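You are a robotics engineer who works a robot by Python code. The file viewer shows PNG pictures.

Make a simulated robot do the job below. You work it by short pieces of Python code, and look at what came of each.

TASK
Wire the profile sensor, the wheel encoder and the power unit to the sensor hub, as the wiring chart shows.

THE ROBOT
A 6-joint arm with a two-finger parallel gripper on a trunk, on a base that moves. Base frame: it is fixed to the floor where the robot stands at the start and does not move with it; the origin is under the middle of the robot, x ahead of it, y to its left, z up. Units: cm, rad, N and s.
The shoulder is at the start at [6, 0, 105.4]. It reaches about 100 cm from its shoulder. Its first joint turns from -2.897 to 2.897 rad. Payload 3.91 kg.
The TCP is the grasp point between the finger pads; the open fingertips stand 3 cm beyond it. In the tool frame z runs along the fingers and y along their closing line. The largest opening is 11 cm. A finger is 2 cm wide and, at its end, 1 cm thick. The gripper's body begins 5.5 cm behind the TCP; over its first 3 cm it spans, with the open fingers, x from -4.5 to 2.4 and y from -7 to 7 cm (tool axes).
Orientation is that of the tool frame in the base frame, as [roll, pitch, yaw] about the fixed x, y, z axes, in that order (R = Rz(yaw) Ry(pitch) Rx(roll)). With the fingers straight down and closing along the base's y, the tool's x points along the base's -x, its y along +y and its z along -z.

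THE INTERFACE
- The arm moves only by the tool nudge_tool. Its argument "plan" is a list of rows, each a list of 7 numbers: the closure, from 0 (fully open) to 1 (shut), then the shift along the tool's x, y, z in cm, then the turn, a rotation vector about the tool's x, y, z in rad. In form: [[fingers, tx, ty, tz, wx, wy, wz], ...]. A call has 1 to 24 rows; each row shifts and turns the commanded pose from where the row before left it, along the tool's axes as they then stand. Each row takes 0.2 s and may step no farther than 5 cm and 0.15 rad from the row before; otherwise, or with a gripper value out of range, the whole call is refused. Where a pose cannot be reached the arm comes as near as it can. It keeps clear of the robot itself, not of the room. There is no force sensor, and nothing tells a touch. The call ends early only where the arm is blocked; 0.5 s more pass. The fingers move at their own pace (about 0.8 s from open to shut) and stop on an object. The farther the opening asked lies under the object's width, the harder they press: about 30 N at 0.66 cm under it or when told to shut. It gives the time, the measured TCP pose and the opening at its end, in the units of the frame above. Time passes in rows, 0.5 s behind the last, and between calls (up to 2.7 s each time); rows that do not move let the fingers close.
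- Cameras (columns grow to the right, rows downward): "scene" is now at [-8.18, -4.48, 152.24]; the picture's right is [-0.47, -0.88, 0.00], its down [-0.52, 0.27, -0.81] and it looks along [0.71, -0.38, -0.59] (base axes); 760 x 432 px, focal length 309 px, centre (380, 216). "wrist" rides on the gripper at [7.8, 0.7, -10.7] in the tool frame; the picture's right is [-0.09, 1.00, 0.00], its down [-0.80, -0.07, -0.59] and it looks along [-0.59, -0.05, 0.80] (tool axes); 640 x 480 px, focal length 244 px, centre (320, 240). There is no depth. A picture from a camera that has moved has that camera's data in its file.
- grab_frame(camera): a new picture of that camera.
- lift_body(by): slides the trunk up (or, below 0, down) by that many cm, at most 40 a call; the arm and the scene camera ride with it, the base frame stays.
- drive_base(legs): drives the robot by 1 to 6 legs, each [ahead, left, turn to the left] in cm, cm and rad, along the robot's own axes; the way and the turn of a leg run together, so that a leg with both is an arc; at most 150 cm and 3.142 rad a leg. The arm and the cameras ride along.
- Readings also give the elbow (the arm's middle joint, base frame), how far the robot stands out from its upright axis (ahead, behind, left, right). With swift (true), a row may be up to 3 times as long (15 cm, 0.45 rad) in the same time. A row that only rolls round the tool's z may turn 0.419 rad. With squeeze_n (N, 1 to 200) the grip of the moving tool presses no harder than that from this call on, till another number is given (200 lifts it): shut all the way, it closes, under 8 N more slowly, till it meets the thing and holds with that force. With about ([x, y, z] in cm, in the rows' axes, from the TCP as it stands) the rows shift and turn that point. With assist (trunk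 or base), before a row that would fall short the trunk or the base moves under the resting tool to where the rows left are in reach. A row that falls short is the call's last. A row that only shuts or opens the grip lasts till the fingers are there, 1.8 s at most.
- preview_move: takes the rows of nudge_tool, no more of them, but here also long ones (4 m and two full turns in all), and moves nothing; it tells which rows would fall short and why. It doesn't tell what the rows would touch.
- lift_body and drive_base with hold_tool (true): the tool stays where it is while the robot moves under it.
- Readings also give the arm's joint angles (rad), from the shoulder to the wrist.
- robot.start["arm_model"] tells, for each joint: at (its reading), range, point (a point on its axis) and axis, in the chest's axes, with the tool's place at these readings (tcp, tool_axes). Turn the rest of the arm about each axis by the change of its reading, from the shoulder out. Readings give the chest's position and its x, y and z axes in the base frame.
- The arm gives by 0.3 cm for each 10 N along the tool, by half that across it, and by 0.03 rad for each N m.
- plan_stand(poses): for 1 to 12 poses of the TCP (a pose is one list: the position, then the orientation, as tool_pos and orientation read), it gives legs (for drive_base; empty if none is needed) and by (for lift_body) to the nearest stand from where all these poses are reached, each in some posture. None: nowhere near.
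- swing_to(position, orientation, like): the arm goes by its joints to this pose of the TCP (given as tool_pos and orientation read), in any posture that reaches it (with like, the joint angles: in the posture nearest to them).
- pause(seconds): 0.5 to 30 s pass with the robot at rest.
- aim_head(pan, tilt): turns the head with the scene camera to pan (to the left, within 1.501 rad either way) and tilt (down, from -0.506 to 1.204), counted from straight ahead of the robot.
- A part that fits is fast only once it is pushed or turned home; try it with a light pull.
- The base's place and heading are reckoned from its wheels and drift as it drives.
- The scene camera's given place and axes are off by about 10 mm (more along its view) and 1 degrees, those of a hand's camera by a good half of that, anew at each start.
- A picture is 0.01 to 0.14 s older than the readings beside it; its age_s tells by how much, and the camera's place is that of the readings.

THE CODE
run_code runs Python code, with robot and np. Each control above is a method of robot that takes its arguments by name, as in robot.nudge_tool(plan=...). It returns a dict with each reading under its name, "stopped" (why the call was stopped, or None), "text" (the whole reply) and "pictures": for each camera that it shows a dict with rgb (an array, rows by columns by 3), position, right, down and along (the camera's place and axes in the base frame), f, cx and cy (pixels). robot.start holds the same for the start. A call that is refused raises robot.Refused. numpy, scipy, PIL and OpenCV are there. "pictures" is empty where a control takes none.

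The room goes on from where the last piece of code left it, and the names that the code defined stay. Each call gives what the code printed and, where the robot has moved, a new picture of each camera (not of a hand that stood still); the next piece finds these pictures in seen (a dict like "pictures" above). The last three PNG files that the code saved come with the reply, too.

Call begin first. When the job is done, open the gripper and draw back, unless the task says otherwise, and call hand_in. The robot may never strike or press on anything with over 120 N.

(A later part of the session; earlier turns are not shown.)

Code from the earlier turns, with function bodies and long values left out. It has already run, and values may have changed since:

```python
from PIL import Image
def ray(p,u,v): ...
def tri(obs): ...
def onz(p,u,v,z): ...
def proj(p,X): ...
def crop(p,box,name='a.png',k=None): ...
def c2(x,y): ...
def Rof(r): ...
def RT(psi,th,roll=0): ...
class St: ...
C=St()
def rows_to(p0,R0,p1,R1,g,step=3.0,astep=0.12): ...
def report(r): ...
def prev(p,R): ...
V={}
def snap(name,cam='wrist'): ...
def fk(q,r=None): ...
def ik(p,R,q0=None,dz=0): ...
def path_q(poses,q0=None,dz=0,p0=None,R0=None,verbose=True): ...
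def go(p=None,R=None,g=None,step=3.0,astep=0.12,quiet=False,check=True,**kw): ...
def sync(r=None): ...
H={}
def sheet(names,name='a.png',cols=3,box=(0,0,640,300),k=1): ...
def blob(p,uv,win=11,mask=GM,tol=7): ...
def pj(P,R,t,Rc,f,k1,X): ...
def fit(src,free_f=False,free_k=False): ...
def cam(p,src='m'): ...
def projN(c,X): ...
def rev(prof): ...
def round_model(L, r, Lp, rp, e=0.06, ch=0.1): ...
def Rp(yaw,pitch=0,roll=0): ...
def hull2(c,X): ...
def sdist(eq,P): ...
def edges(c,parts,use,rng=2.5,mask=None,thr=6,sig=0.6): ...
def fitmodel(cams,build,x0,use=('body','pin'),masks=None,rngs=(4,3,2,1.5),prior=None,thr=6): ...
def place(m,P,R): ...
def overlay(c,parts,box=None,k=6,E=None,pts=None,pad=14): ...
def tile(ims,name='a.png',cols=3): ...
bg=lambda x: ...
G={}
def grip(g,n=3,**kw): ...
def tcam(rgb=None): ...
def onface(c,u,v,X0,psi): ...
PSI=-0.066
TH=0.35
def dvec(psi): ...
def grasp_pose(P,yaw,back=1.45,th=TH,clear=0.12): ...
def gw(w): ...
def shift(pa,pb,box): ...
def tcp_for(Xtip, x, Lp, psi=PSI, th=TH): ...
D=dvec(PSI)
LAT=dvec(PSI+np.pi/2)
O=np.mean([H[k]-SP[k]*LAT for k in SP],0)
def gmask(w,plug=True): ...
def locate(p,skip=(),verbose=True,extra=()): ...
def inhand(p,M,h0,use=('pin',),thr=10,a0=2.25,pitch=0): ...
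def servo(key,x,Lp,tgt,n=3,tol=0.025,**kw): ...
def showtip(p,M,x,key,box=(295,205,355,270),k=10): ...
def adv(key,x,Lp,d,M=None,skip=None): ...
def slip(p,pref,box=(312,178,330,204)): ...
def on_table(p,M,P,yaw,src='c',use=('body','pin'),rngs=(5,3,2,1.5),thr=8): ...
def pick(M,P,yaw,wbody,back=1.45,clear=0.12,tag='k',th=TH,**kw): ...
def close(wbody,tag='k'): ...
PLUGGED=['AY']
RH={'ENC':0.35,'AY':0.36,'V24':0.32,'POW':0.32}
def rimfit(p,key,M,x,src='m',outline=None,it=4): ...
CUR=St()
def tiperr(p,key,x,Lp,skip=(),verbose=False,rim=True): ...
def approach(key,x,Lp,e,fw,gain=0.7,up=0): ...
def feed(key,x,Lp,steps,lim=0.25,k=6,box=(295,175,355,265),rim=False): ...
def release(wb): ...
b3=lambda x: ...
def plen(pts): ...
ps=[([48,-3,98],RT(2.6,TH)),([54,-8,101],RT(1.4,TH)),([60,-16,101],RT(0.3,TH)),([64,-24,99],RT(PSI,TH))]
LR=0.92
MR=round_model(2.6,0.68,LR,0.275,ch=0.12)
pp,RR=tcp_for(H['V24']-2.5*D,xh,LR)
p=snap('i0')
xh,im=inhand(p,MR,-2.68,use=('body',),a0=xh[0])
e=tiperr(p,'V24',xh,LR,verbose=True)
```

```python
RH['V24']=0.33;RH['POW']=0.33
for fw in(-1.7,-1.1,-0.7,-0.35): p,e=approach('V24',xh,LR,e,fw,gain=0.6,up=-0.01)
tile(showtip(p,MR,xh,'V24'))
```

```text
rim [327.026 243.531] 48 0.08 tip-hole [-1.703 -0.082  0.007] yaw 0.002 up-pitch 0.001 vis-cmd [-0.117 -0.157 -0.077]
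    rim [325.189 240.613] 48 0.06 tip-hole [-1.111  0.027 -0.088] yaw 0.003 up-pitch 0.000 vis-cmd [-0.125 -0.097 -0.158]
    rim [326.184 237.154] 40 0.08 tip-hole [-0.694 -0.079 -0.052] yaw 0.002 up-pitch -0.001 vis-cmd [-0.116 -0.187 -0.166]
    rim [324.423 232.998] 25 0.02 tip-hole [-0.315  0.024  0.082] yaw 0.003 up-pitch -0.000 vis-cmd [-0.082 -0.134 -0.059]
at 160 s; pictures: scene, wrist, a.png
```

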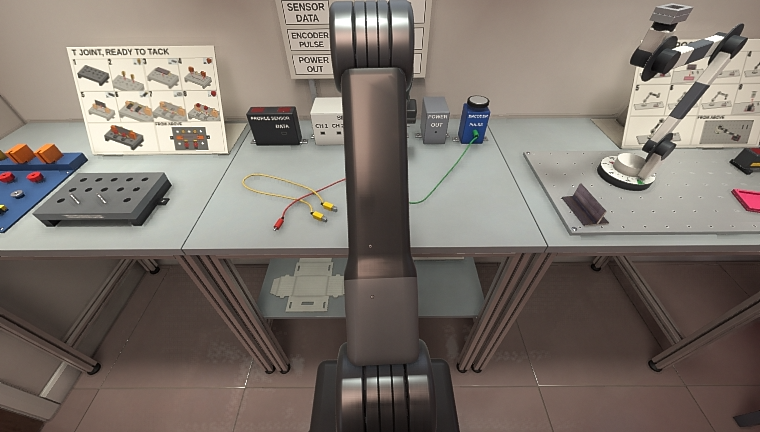

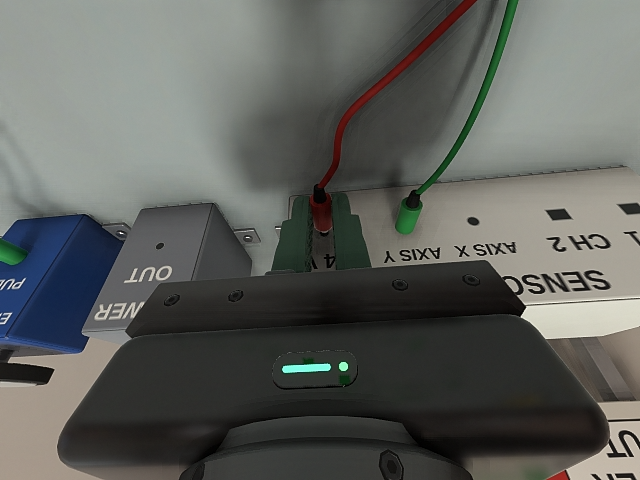

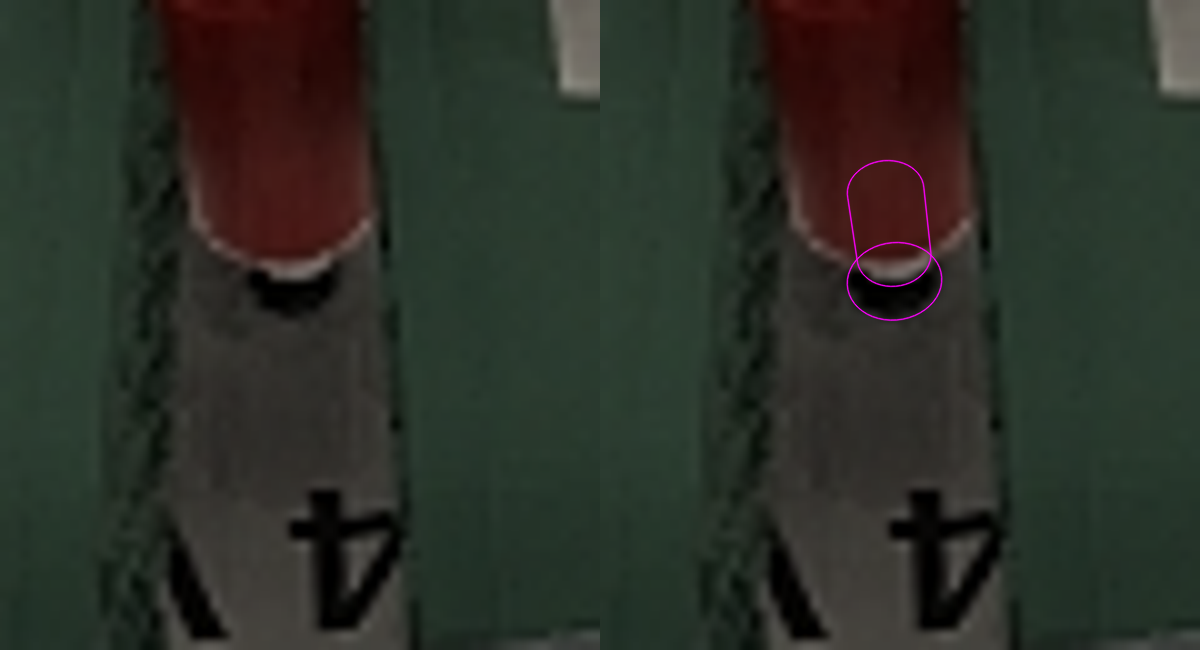

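```python
p,e=feed('V24',xh,LR,[[0.28,-0.015,-0.03],0.2,0.2,0.2,0.2],lim=0.36)
```

```text
tip-hole [-0.022  0.019  0.097] yaw 0.003 up-pitch -0.000 vis-cmd [-0.068 -0.127 -0.013]
      slip [0.004 0.008] w 1.25
tip-hole [ 0.103 -0.006  0.034] yaw 0.002 up-pitch -0.004 vis-cmd [-0.134 -0.142 -0.065]
      slip [0.084 0.182] w 1.25
tip-hole [0.2   0.006 0.03 ] yaw 0.001 up-pitch -0.004 vis-cmd [-0.237 -0.128 -0.069]
      slip [0.108 0.185] w 1.25
tip-hole [ 0.328 -0.005  0.025] yaw 0.001 up-pitch -0.004 vis-cmd [-0.308 -0.135 -0.072]
      slip [0.061 0.189] w 1.25
tip-hole [0.411 0.004 0.023] yaw -0.000 up-pitch -0.005 vis-cmd [-0.422 -0.121 -0.071]
      slip [0.071 0.213] w 1.25
at 163 s; pictures: scene, wrist, a.png
```

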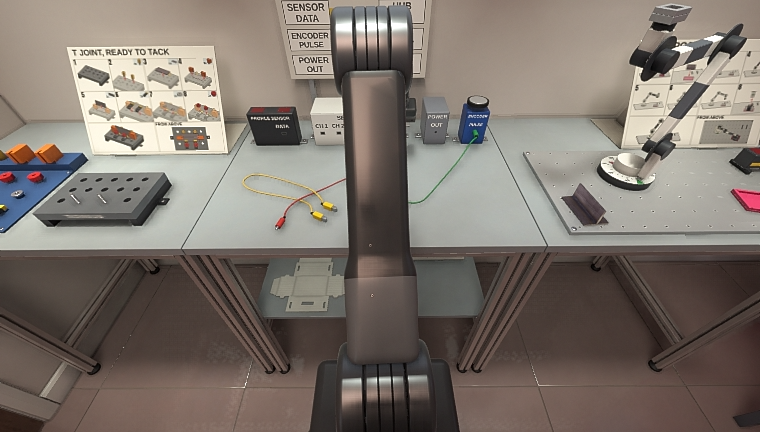

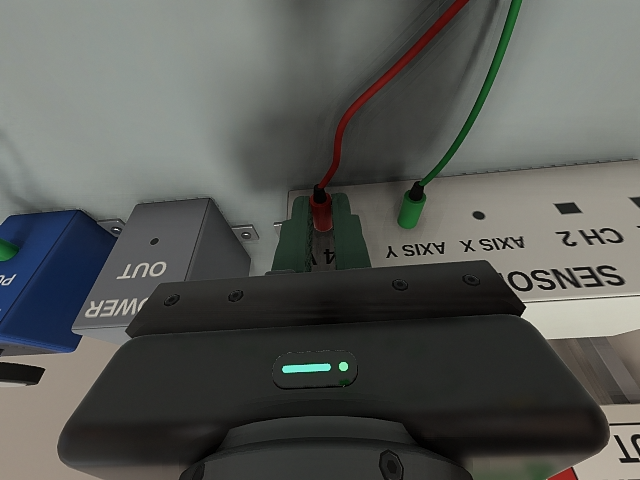

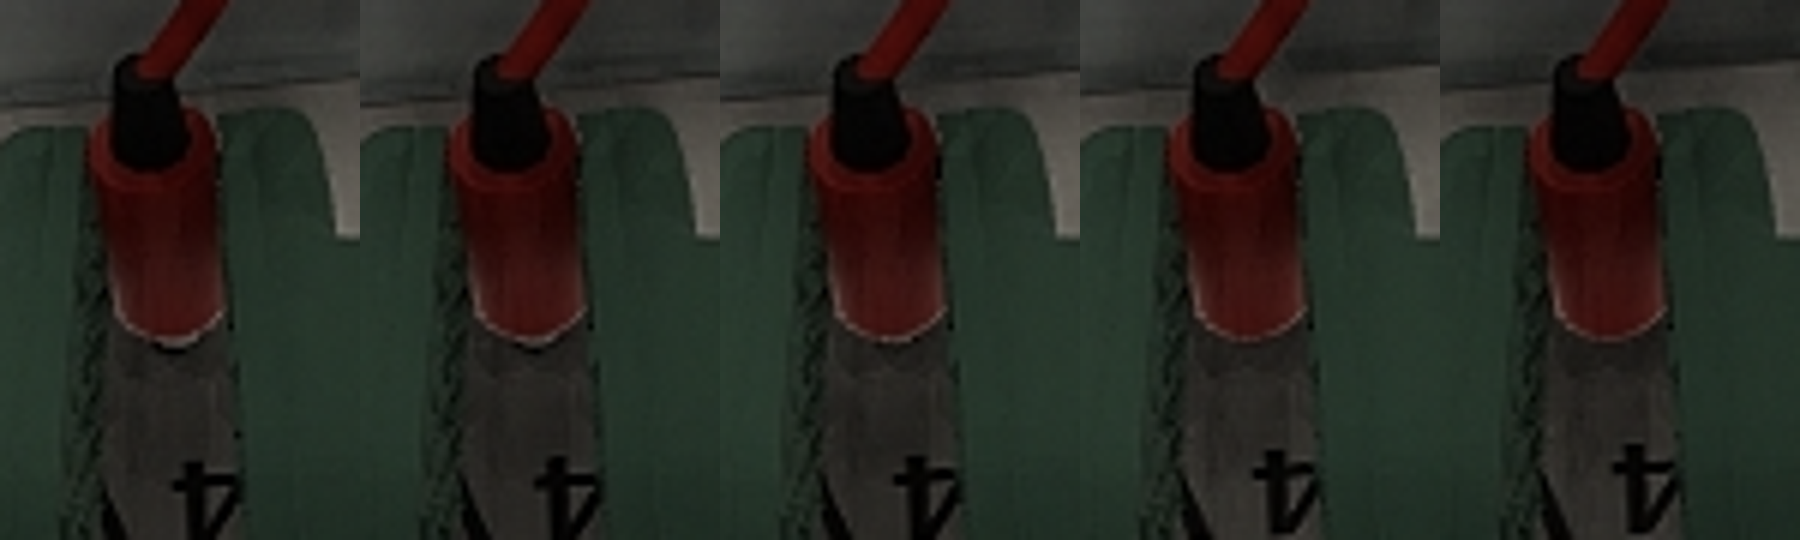

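```python
p,e=feed('V24',xh,LR,[0.2,0.2,0.15,0.15,0.15,0.15,0.15],lim=0.68)
```

```text
tip-hole [ 0.554 -0.009  0.024] yaw 0.001 up-pitch -0.012 vis-cmd [-0.459 -0.14  -0.046]
      slip [-0.013 -0.121] w 1.25
tip-hole [0.784 0.004 0.022] yaw 0.000 up-pitch -0.009 vis-cmd [-0.44  -0.123 -0.06 ]
      slip [ 0.039 -0.12 ] w 1.25
tip-hole [0.946 0.001 0.028] yaw 0.000 up-pitch -0.009 vis-cmd [-0.427 -0.126 -0.053]
      slip [ 0.02  -0.115] w 1.25
tip-hole [0.95  0.005 0.024] yaw -0.001 up-pitch -0.014 vis-cmd [-0.559 -0.12  -0.041]
      slip [ 0.003 -0.187] w 1.25
tip-hole [0.951 0.01  0.022] yaw -0.001 up-pitch -0.018 vis-cmd [-0.697 -0.112 -0.029]
      slip [ 0.024 -0.074] w 1.25
at 166 s; pictures: scene, wrist, a.png
```

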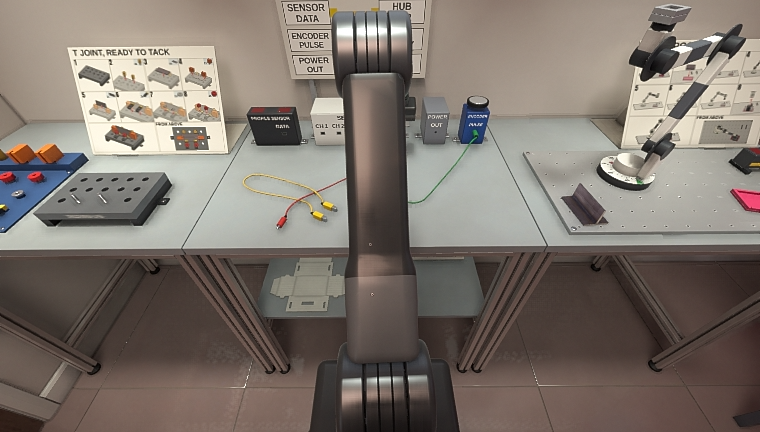

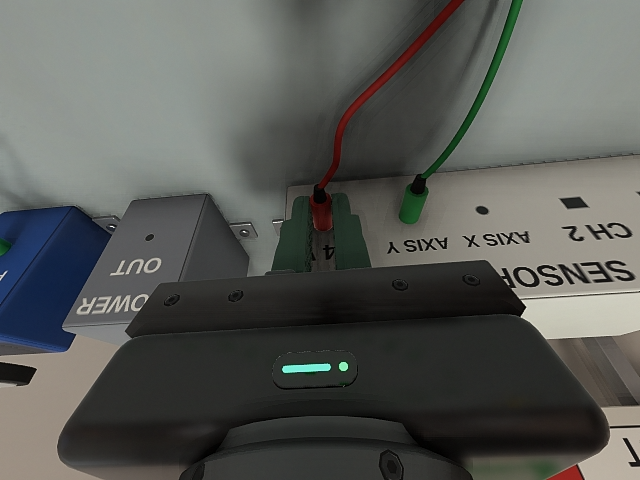

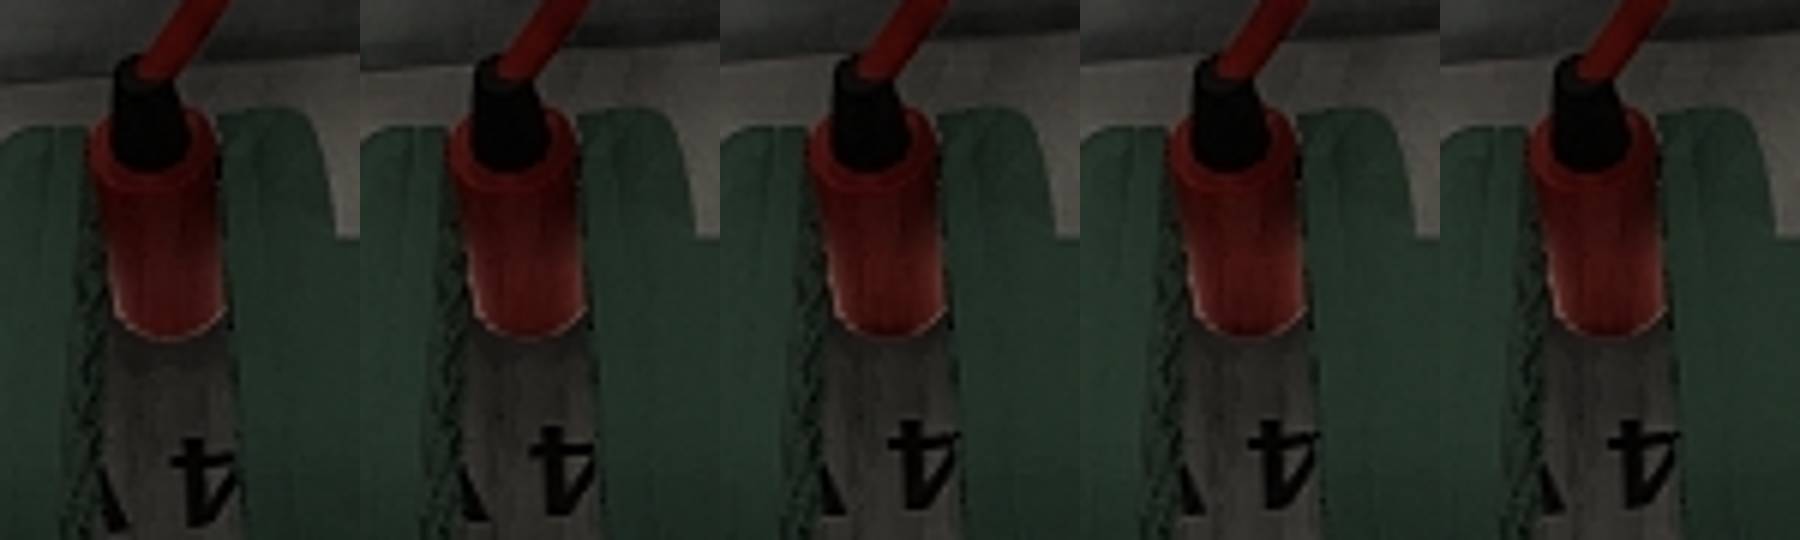

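```python
p,e=feed('V24',xh,LR,[-0.55,-0.16,0.55,-0.35],lim=1)
release(1.36);PLUGGED.append('V24')
go([62,-28,102],RT(PSI,0.25),g=0.0)
go([54,-12,102],RT(PSI,0.0));p=snap('ov2');Image.fromarray(p['rgb']).crop((60,0,580,290)).resize((1560,870),Image.BICUBIC).save('b.png')
```

```text
tip-hole [ 0.947 -0.01   0.034] yaw 0.001 up-pitch -0.005 vis-cmd [-0.187 -0.144 -0.061]
      slip [-0.016 -0.06 ] w 1.25
tip-hole [ 0.948 -0.003  0.033] yaw 0.001 up-pitch -0.003 vis-cmd [-0.031 -0.134 -0.068]
      slip [ 0.011 -0.017] w 1.25
tip-hole [0.952 0.002 0.03 ] yaw 0.001 up-pitch -0.008 vis-cmd [-0.564 -0.133 -0.054]
      slip [-0.005 -0.058] w 1.25
tip-hole [0.954 0.005 0.033] yaw 0.000 up-pitch 0.000 vis-cmd [-0.233 -0.123 -0.078]
      slip [0.003 0.001] w 1.25
t 169.2 pos [ 75.61 -35.6   93.08] meas-cmd [-0.108 -0.101 -0.069] [-0.     0.001  0.01 ] w 1.64 q [-0.033, 0.892, 0.0, 0.937, -0.012, 0.965, 0.037] 
t 170.2 pos [ 75.59 -35.61  93.09] meas-cmd [-0.128 -0.111 -0.059] [-0.     0.003  0.01 ] w 2.65 q [-0.033, 0.892, 0.0, 0.935, -0.012, 0.967, 0.037] 
t 172.8 pos [ 72.33 -35.46  98.11] meas-cmd [-0.195 -0.172 -0.139] [-0.     0.003  0.01 ] w 2.65 q [-0.035, 0.773, 0.0, 1.004, -0.012, 1.018, 0.037] 
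t 174.4 pos [ 61.86 -28.14 101.89] meas-cmd [-0.14 -0.14 -0.11] [-0.001  0.002  0.003] w 11.02 q [-0.171, 0.538, 0.0, 1.274, -0.051, 1.086, 0.194] 
t 176.1 pos [ 53.74 -12.09 102.  ] meas-cmd [-0.26 -0.09  0.  ] [-0.005 -0.003  0.003] w 11.02 q [-0.487, 0.511, 0.0, 1.281, -0.003, 1.347, 0.494]
at 176 s; pictures: scene, wrist, a.png, b.png
```

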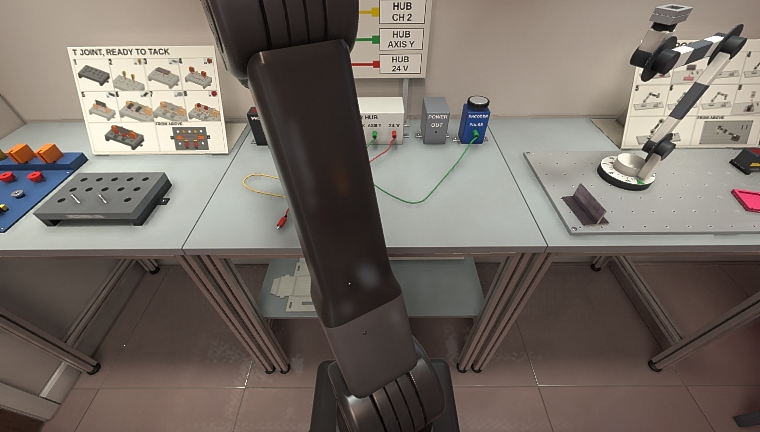

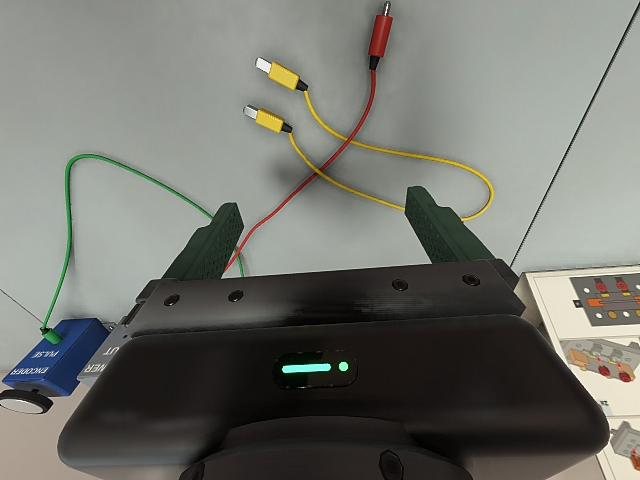

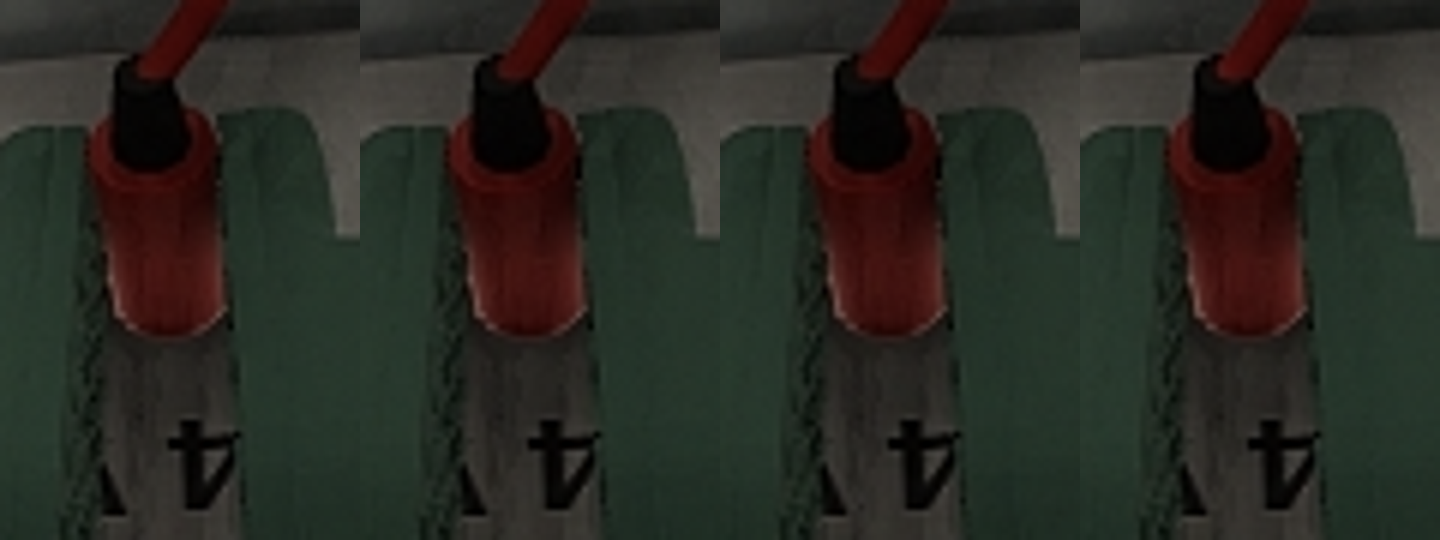

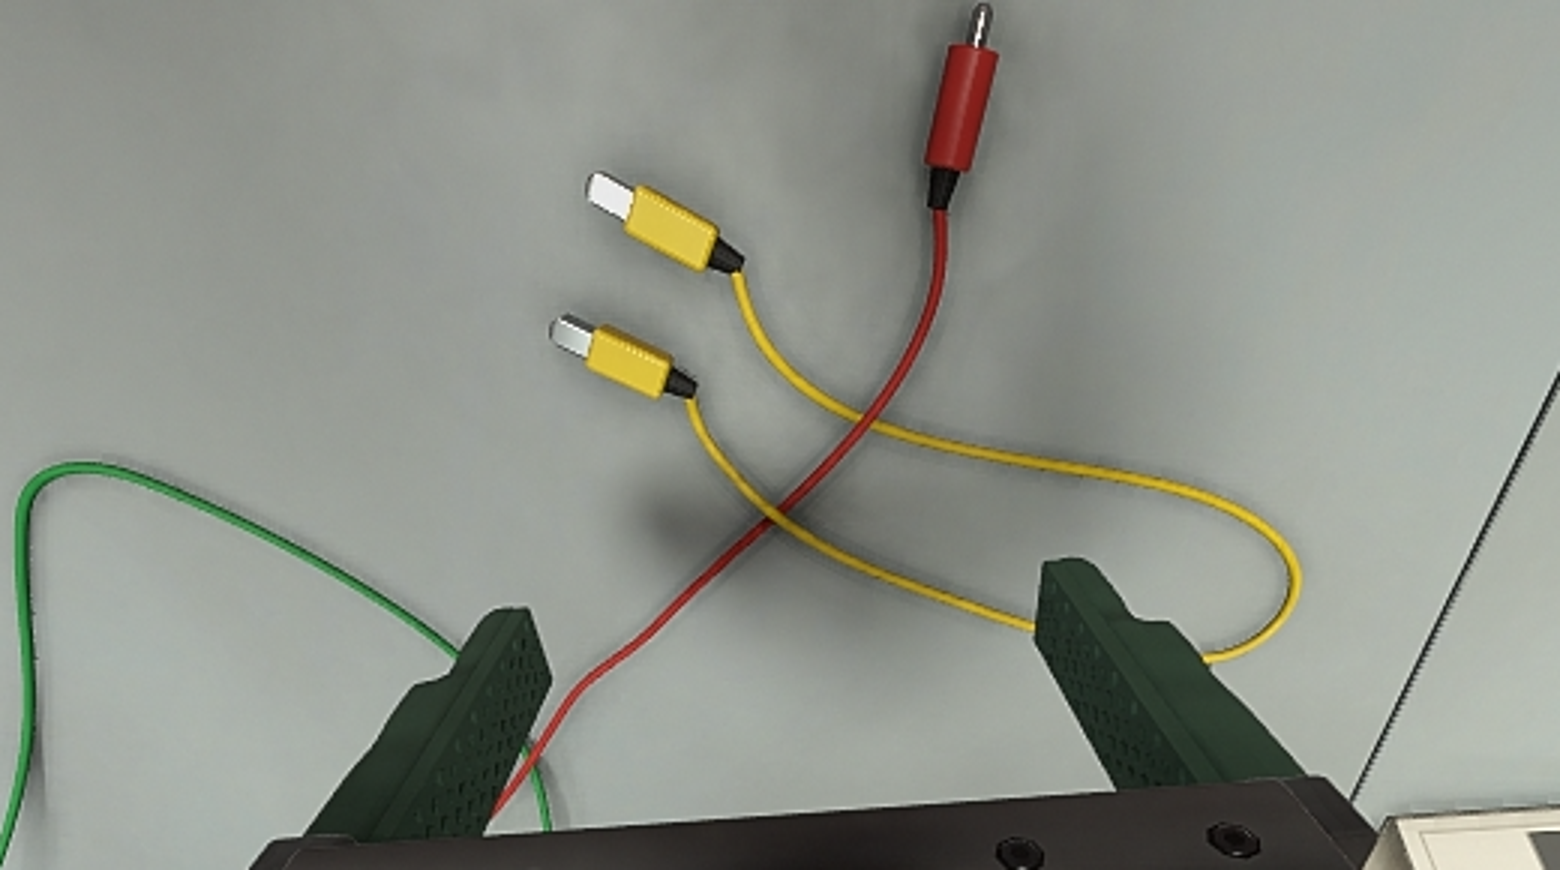

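```python
c=cam('ov2');YF=onz(c,60+590/3,348/3,86.5);YN=onz(c,60+630/3,208/3,86.5);print(YF,YN,onz(c,60+690/3,388/3,86.5),onz(c,60+740/3,265/3,86.5))
mid=(YF+YN)/2
ps=[([*(mid[:2]-1*dvec(1.05)[:2]),96],RT(1.0,0.4)),([*(mid[:2]-1*dvec(1.05)[:2]),91.5],RT(1.05,0.55))]
path_q(ps)
for P_,R_ in ps:go(P_,R_,step=2)
p=snap('yb');crop(p,(260,130,380,240),'a.png',9)
go([*(mid[:2]+1*dvec(1.05)[:2]),95],RT(1.05,0.15));p=snap('yc');crop(p,(250,60,390,200),'b.png',7)
```

```text
[ 49.215 -17.984  86.5  ] [ 45.743 -15.601  86.5  ] [ 50.953 -14.995  86.5  ] [ 47.71  -12.616  86.5  ]
end q [-0.204  0.4    1.78   0.674  0.718 -1.367] margin [2.383 1.571 0.873 2.189 0.731 1.635] min|q5| 0.72 res 0.0
t 178.5 pos [ 46.68 -17.93  96.04] meas-cmd [-0.301 -0.27   0.04 ] [0.003 0.003 0.005] w 11.02 q [-0.284, 0.314, 0.0, 1.728, 0.38, 0.845, -0.995] 
t 179.5 pos [ 46.72 -17.84  91.41] meas-cmd [-0.261 -0.18  -0.09 ] [-0.001 -0.001  0.001] w 11.02 q [-0.199, 0.396, 0.0, 1.785, 0.677, 0.719, -1.375] 
a.png (260, 130, 380, 240) x 9
t 180.8 pos [ 47.64 -15.89  95.05] meas-cmd [-0.337  0.035  0.05 ] [ 0.002 -0.     0.001] w 11.02 q [-0.414, 0.405, 0.0, 1.639, 0.119, 0.983, -0.757] 
b.png (250, 60, 390, 200) x 7
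at 181 s; pictures: scene, wrist, a.png, b.png
```

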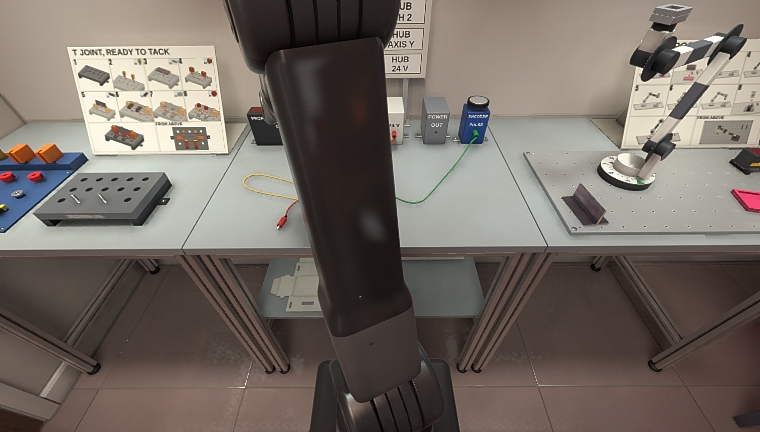

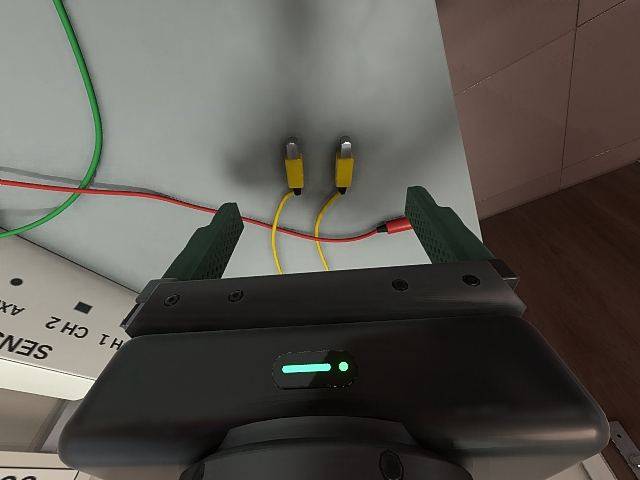

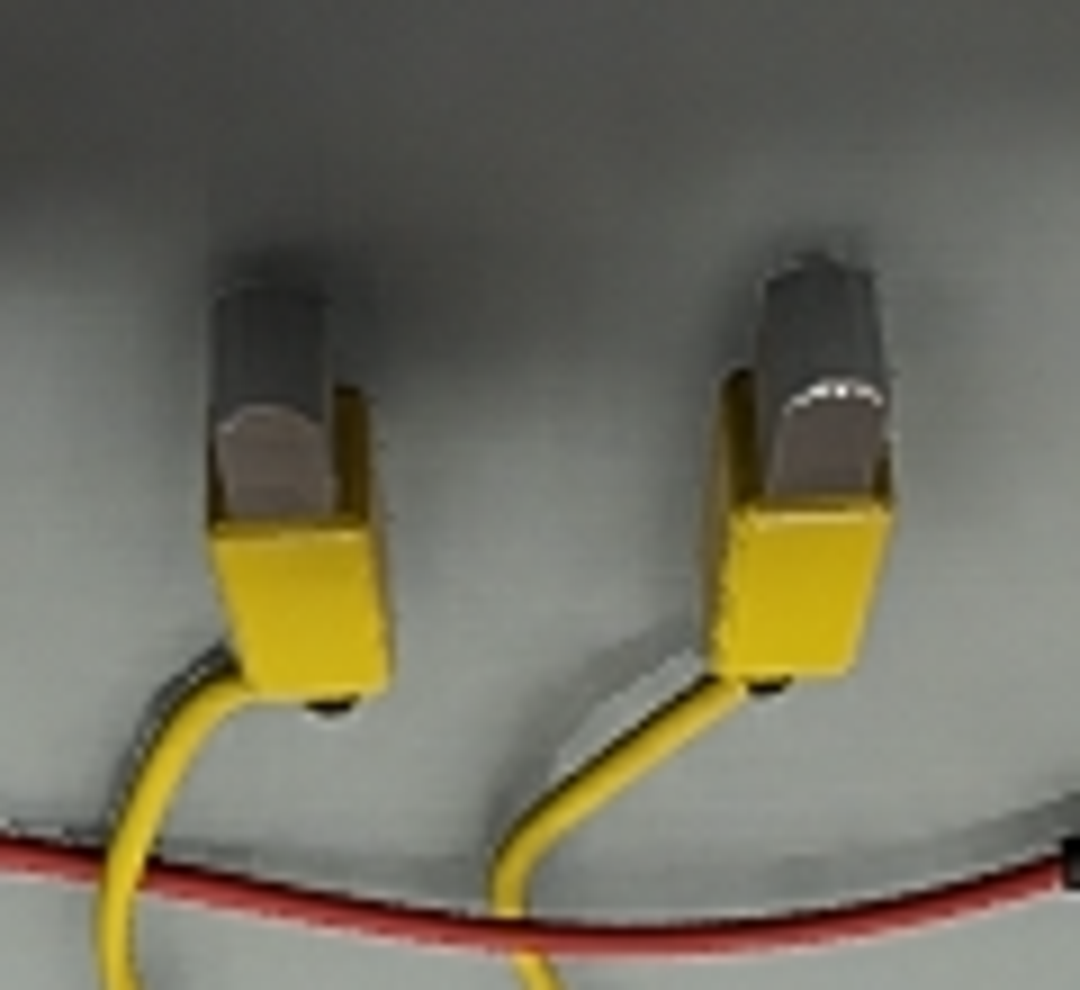

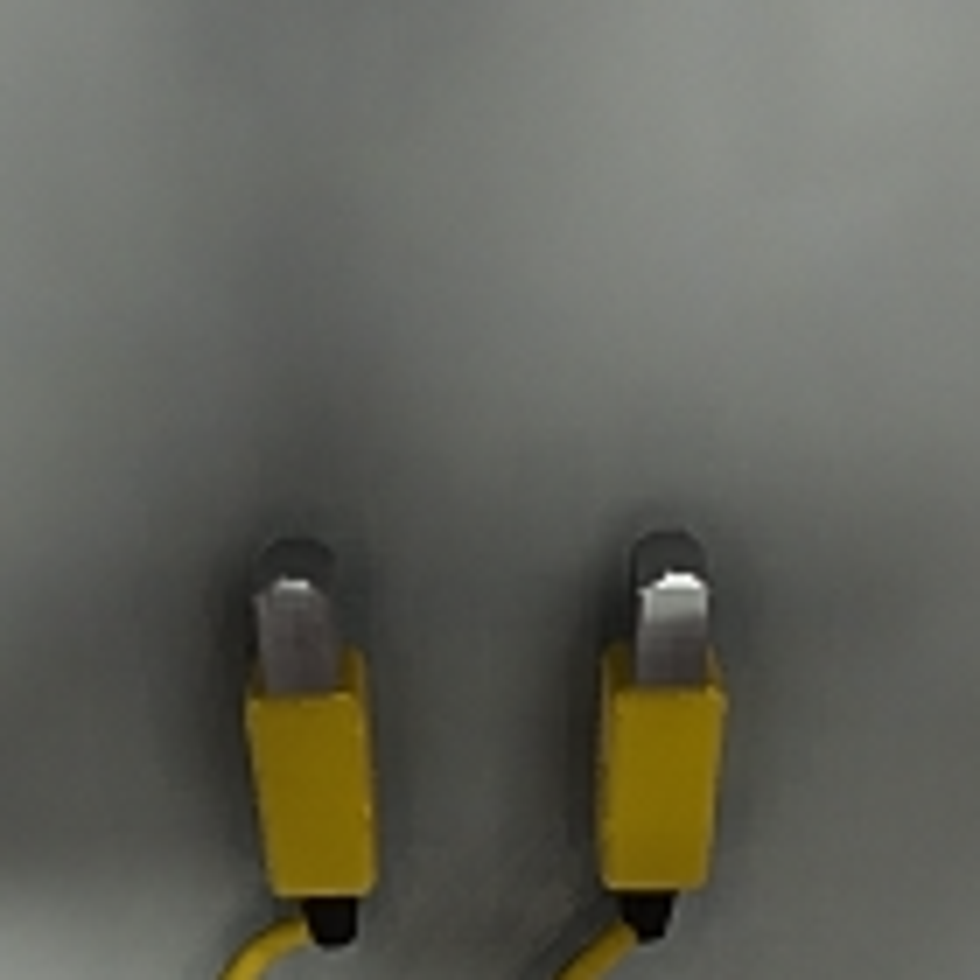

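```python
H['DAT']=O+34*LAT
ps=[([56,-10,99],RT(PSI,0.35)),(H['DAT']-5*D+[0,0,2.5],RT(PSI,0.6))]
path_q(ps)
for P_,R_ in ps:go(P_,R_,step=2)
snap('d1');go(H['DAT']-4*D+[0,0,1.5]-4*LAT,RT(PSI,0.7),step=2);snap('d2')
go(H['CH2']-4*D+[0,0,2.0],RT(PSI,0.7),step=2);snap('d3')
def around(p,X,hw=20,hh=15,k=15,src='m'):
    c=cam(p,src);u=projN(c,X).round().astype(int);return overlay(c,{},box=(u[0]-hw,u[1]-hh,u[0]+hw,u[1]+hh),k=k)
tile([around('d1',H['DAT']),around('d2',H['DAT']),around('d3',H['CH2'])])
```

```text
end q [-0.569  0.932  1.02  -0.482  0.728  0.865] margin [2.291 1.127 0.985 2.38  1.046 2.137] min|q5| 0.73 res 0.0
t 183.9 pos [ 55.75 -10.18  99.04] meas-cmd [-0.25 -0.18  0.04] [-0.003  0.002  0.004] w 11.02 q [-0.571, 0.476, 0.0, 1.51, -0.248, 0.873, 0.705] 
t 186.6 pos [74.86 -1.77 92.82] meas-cmd [-0.295 -0.186 -0.038] [0.001 0.002 0.01 ] w 11.02 q [-0.567, 0.918, 0.0, 1.047, -0.482, 0.712, 0.862] 
t 187.6 pos [75.68 -5.74 91.8 ] meas-cmd [-0.209 -0.099 -0.058] [0.006 0.004 0.008] w 11.02 q [-0.506, 0.899, 0.0, 1.182, -0.663, 0.522, 1.0] 
t 190.0 pos [ 74.91 -18.46  92.16] meas-cmd [-0.121  0.153 -0.198] [0.006 0.004 0.008] w 11.02 q [-0.318, 0.813, 0.0, 1.323, -0.55, 0.384, 0.766]
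at 190 s; pictures: scene, wrist, a.png
```

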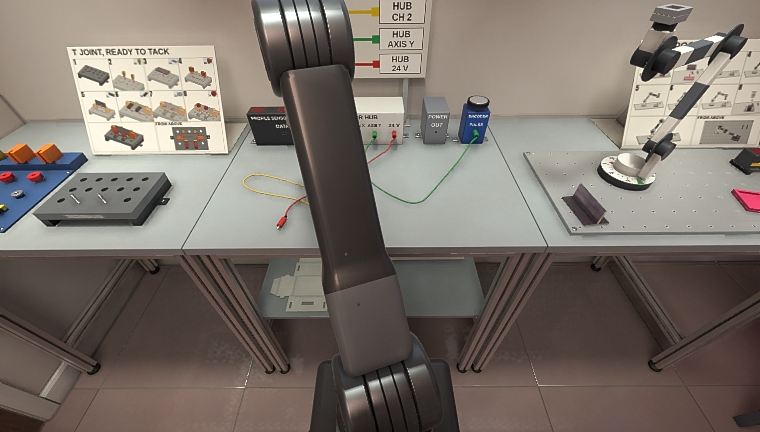

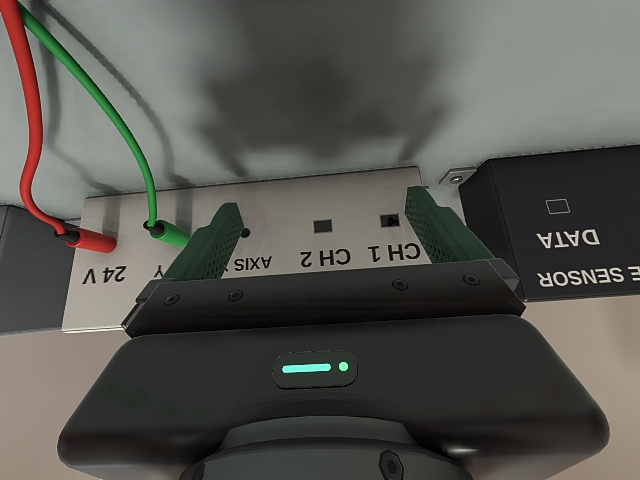

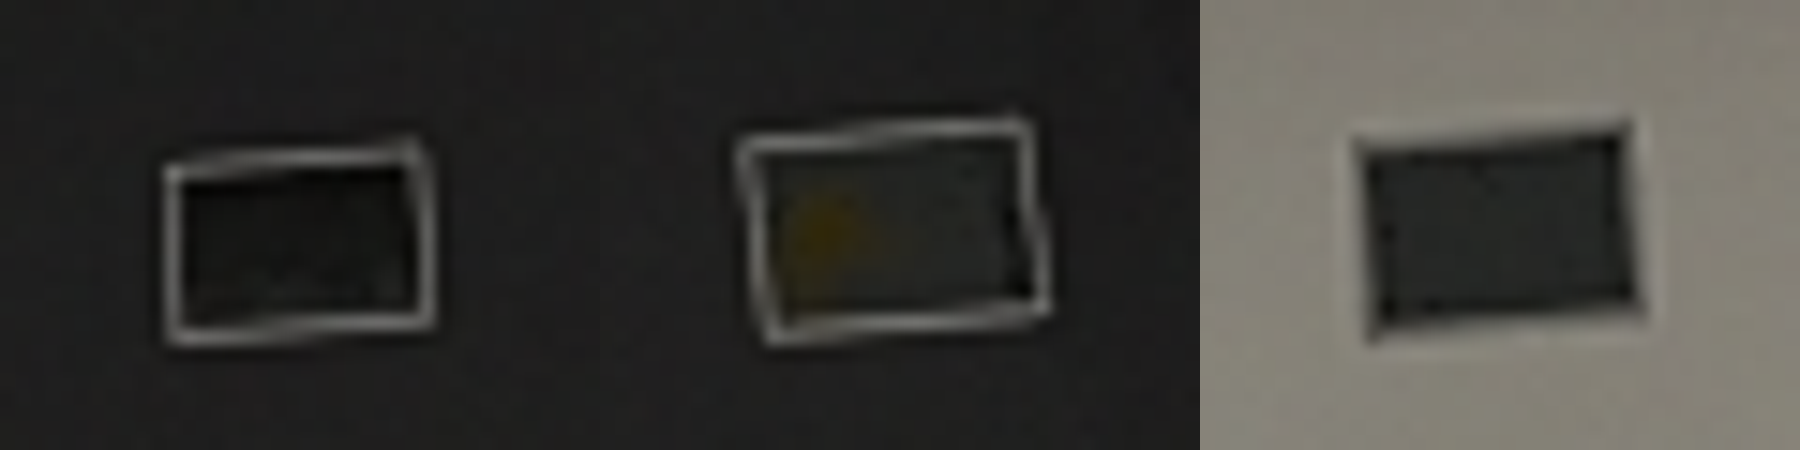

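```python
go([68,-17,98],RT(PSI,0.4),step=2)
def boxpts(xs):
    return np.array([[x,sy*w/2,sz*h/2] for x,w,h in xs for sy in(-1,1) for sz in(-1,1)])
def box_model(L,W,Hh,Lp,wp,hp,e=0.05,cw=0.12,chh=0.12,cl=0.15):
    body=np.concatenate([boxpts([(0,W-2*e,Hh-2*e),(-e,W,Hh-2*e),(-e,W-2*e,Hh),(-L+e,W,Hh-2*e),(-L+e,W-2*e,Hh),(-L,W-2*e,Hh-2*e)])])
    return dict(body=body,pin=boxpts([(0,wp,hp),(Lp-cl,wp,hp),(Lp,wp-2*cw,hp-2*chh)]),boot=rev([(-L,0.45),(-L-1.0,0.27)]))
by=lambda x:place(box_model(*x[4:10]),x[:3],Rp(x[3]))
ims=[]
for nm,P,vs in(('yn',[45.7,-15.55,86.65],('y0','ov2','yb','yc')),('yf',[49.2,-17.95,86.65],('ov2','yb','yc'))):
    cs=[cam(n) for n in vs]
    x,rms,E=fitmodel(cs,by,[*P,-2.12,2.5,1.2,1.5,1.4,0.8,1.15],use=('body','pin'),rngs=(5,4,3,2,1.5));print(nm,x,rms);G[nm]=x
    ims+=[overlay(c,by(x),E=e,k=5) for c,e in zip(cs,E)]
tile(ims,cols=4)
```

```text
t 192.1 pos [ 67.95 -17.11  97.75] meas-cmd [-0.05 -0.11 -0.25] [0.005 0.005 0.007] w 11.02 q [-0.36, 0.675, 0.0, 1.227, -0.175, 0.874, 0.452] 
yn [ 45.564 -15.682  86.693  -2.177   2.762   1.043   1.228   0.94    0.415
   1.566] 0.5880522861518397
yf [ 48.892 -18.     86.734  -2.157   2.765   1.219   1.176   0.896   0.601
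   1.823] 0.5978820435622921
at 192 s; pictures: scene, wrist, a.png
```

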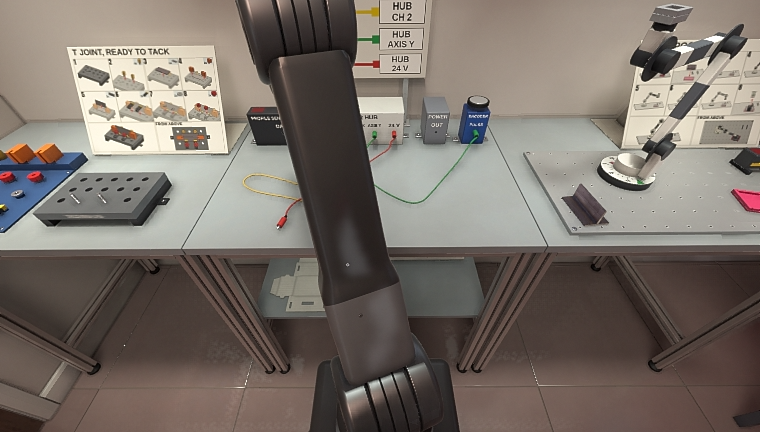

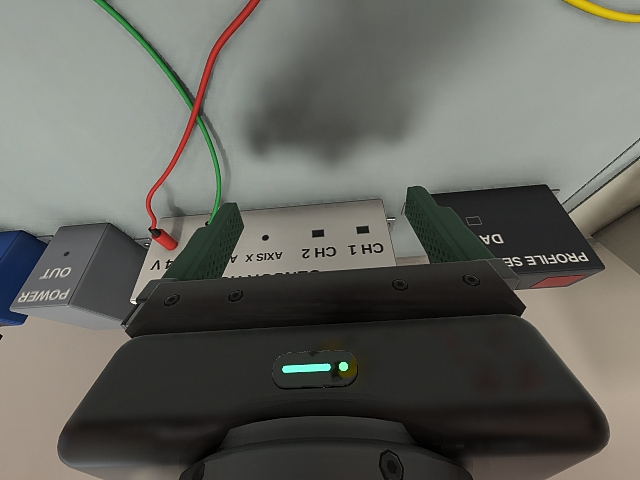

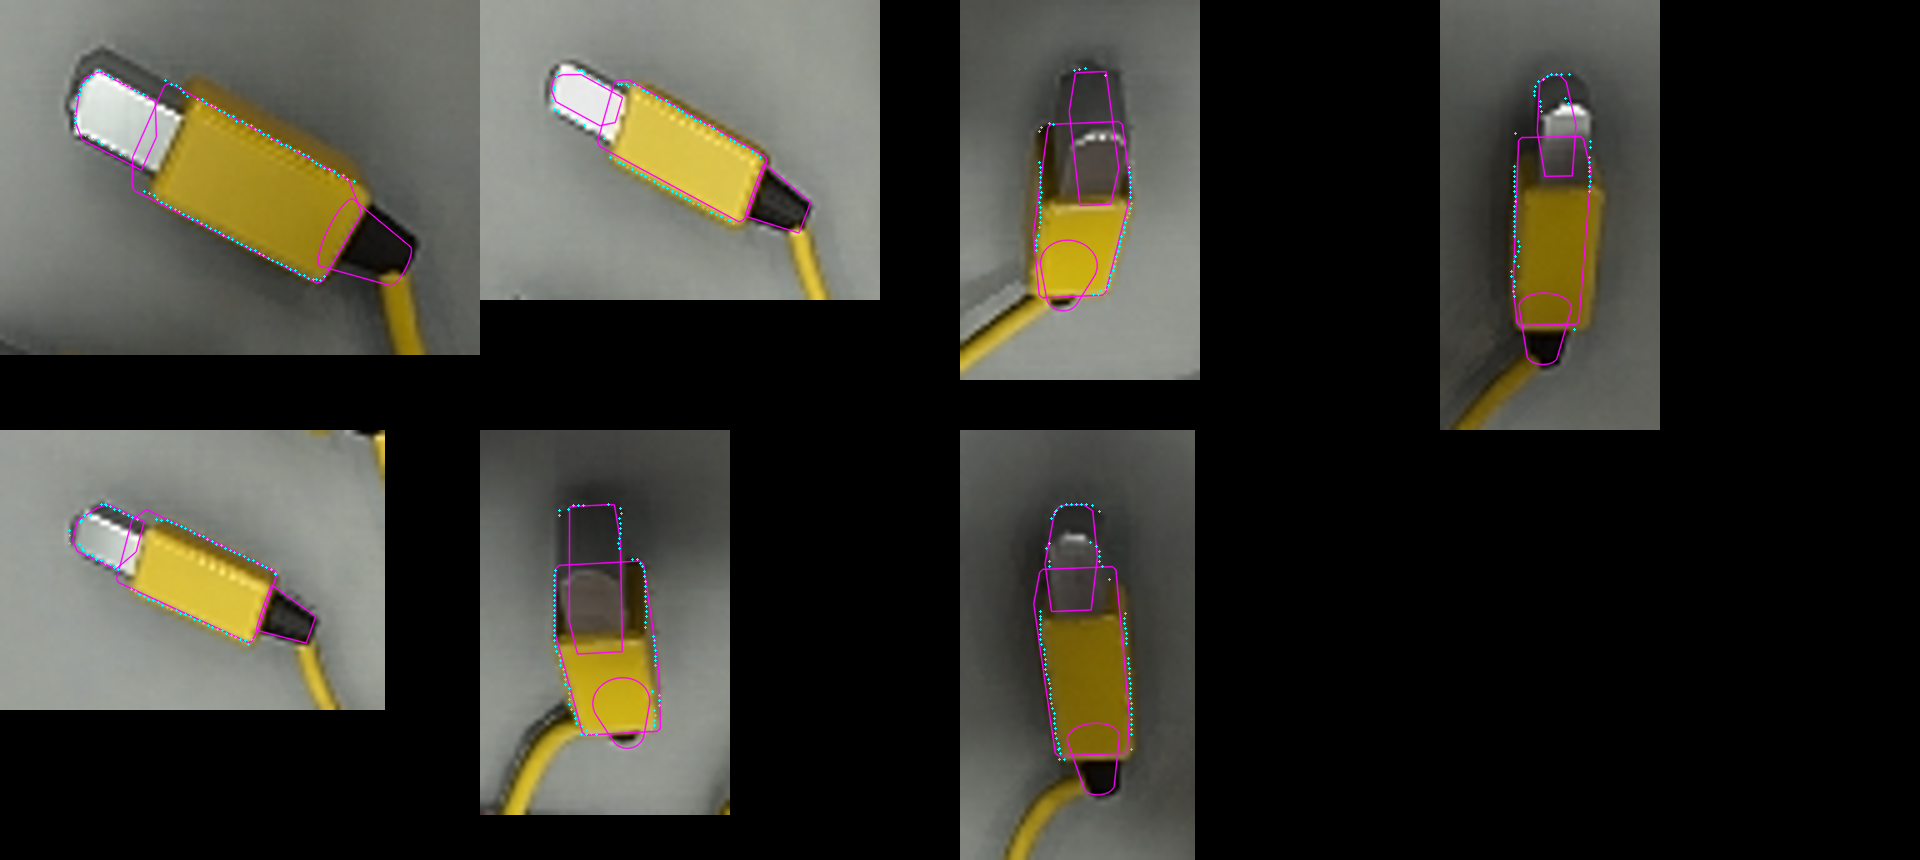

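```python
def yel(c):
    a=c['rgb'].astype(float);y=((a[...,0]+a[...,1])/2-a[...,2])/(a.sum(2)+25);y=np.clip((y-0.04)/0.2,0,1)*200
    d=dict(c);d['rgb']=np.repeat(y[...,None],3,2).astype(np.uint8);return d
ims=[]
for nm,P,vs in(('yn',[45.7,-15.5,86.7],('y0','ov2','yb','yc','ra')),('yf',[49.1,-17.85,86.7],('ov2','yb','yc'))):
    cs=[cam(n) for n in vs];bb=lambda x:place(box_model(*x[4:7],1.4,0.8,1.17),x[:3],Rp(x[3]))
    x,rms,E=fitmodel([yel(c) for c in cs],bb,[*P,-2.15,2.5,1.25,1.6],use=('body',),rngs=(5,4,3,2,1.5),thr=20);print(nm,x,rms);G[nm]=x
    ims+=[overlay(c,bb(x),E=e,k=5) for c,e in zip(cs,E)]
tile(ims,cols=4)
crop(V['y0'],(295,90,385,155),'b.png',14)
```

```text
yn [ 45.694 -15.412  86.507  -2.187   2.57    1.282   1.394] 0.6333577710032248
yf [ 49.121 -17.74   86.741  -2.155   2.404   1.23    1.213] 0.39642907350542006
b.png (295, 90, 385, 155) x 14
at 192 s; pictures: a.png, b.png
```

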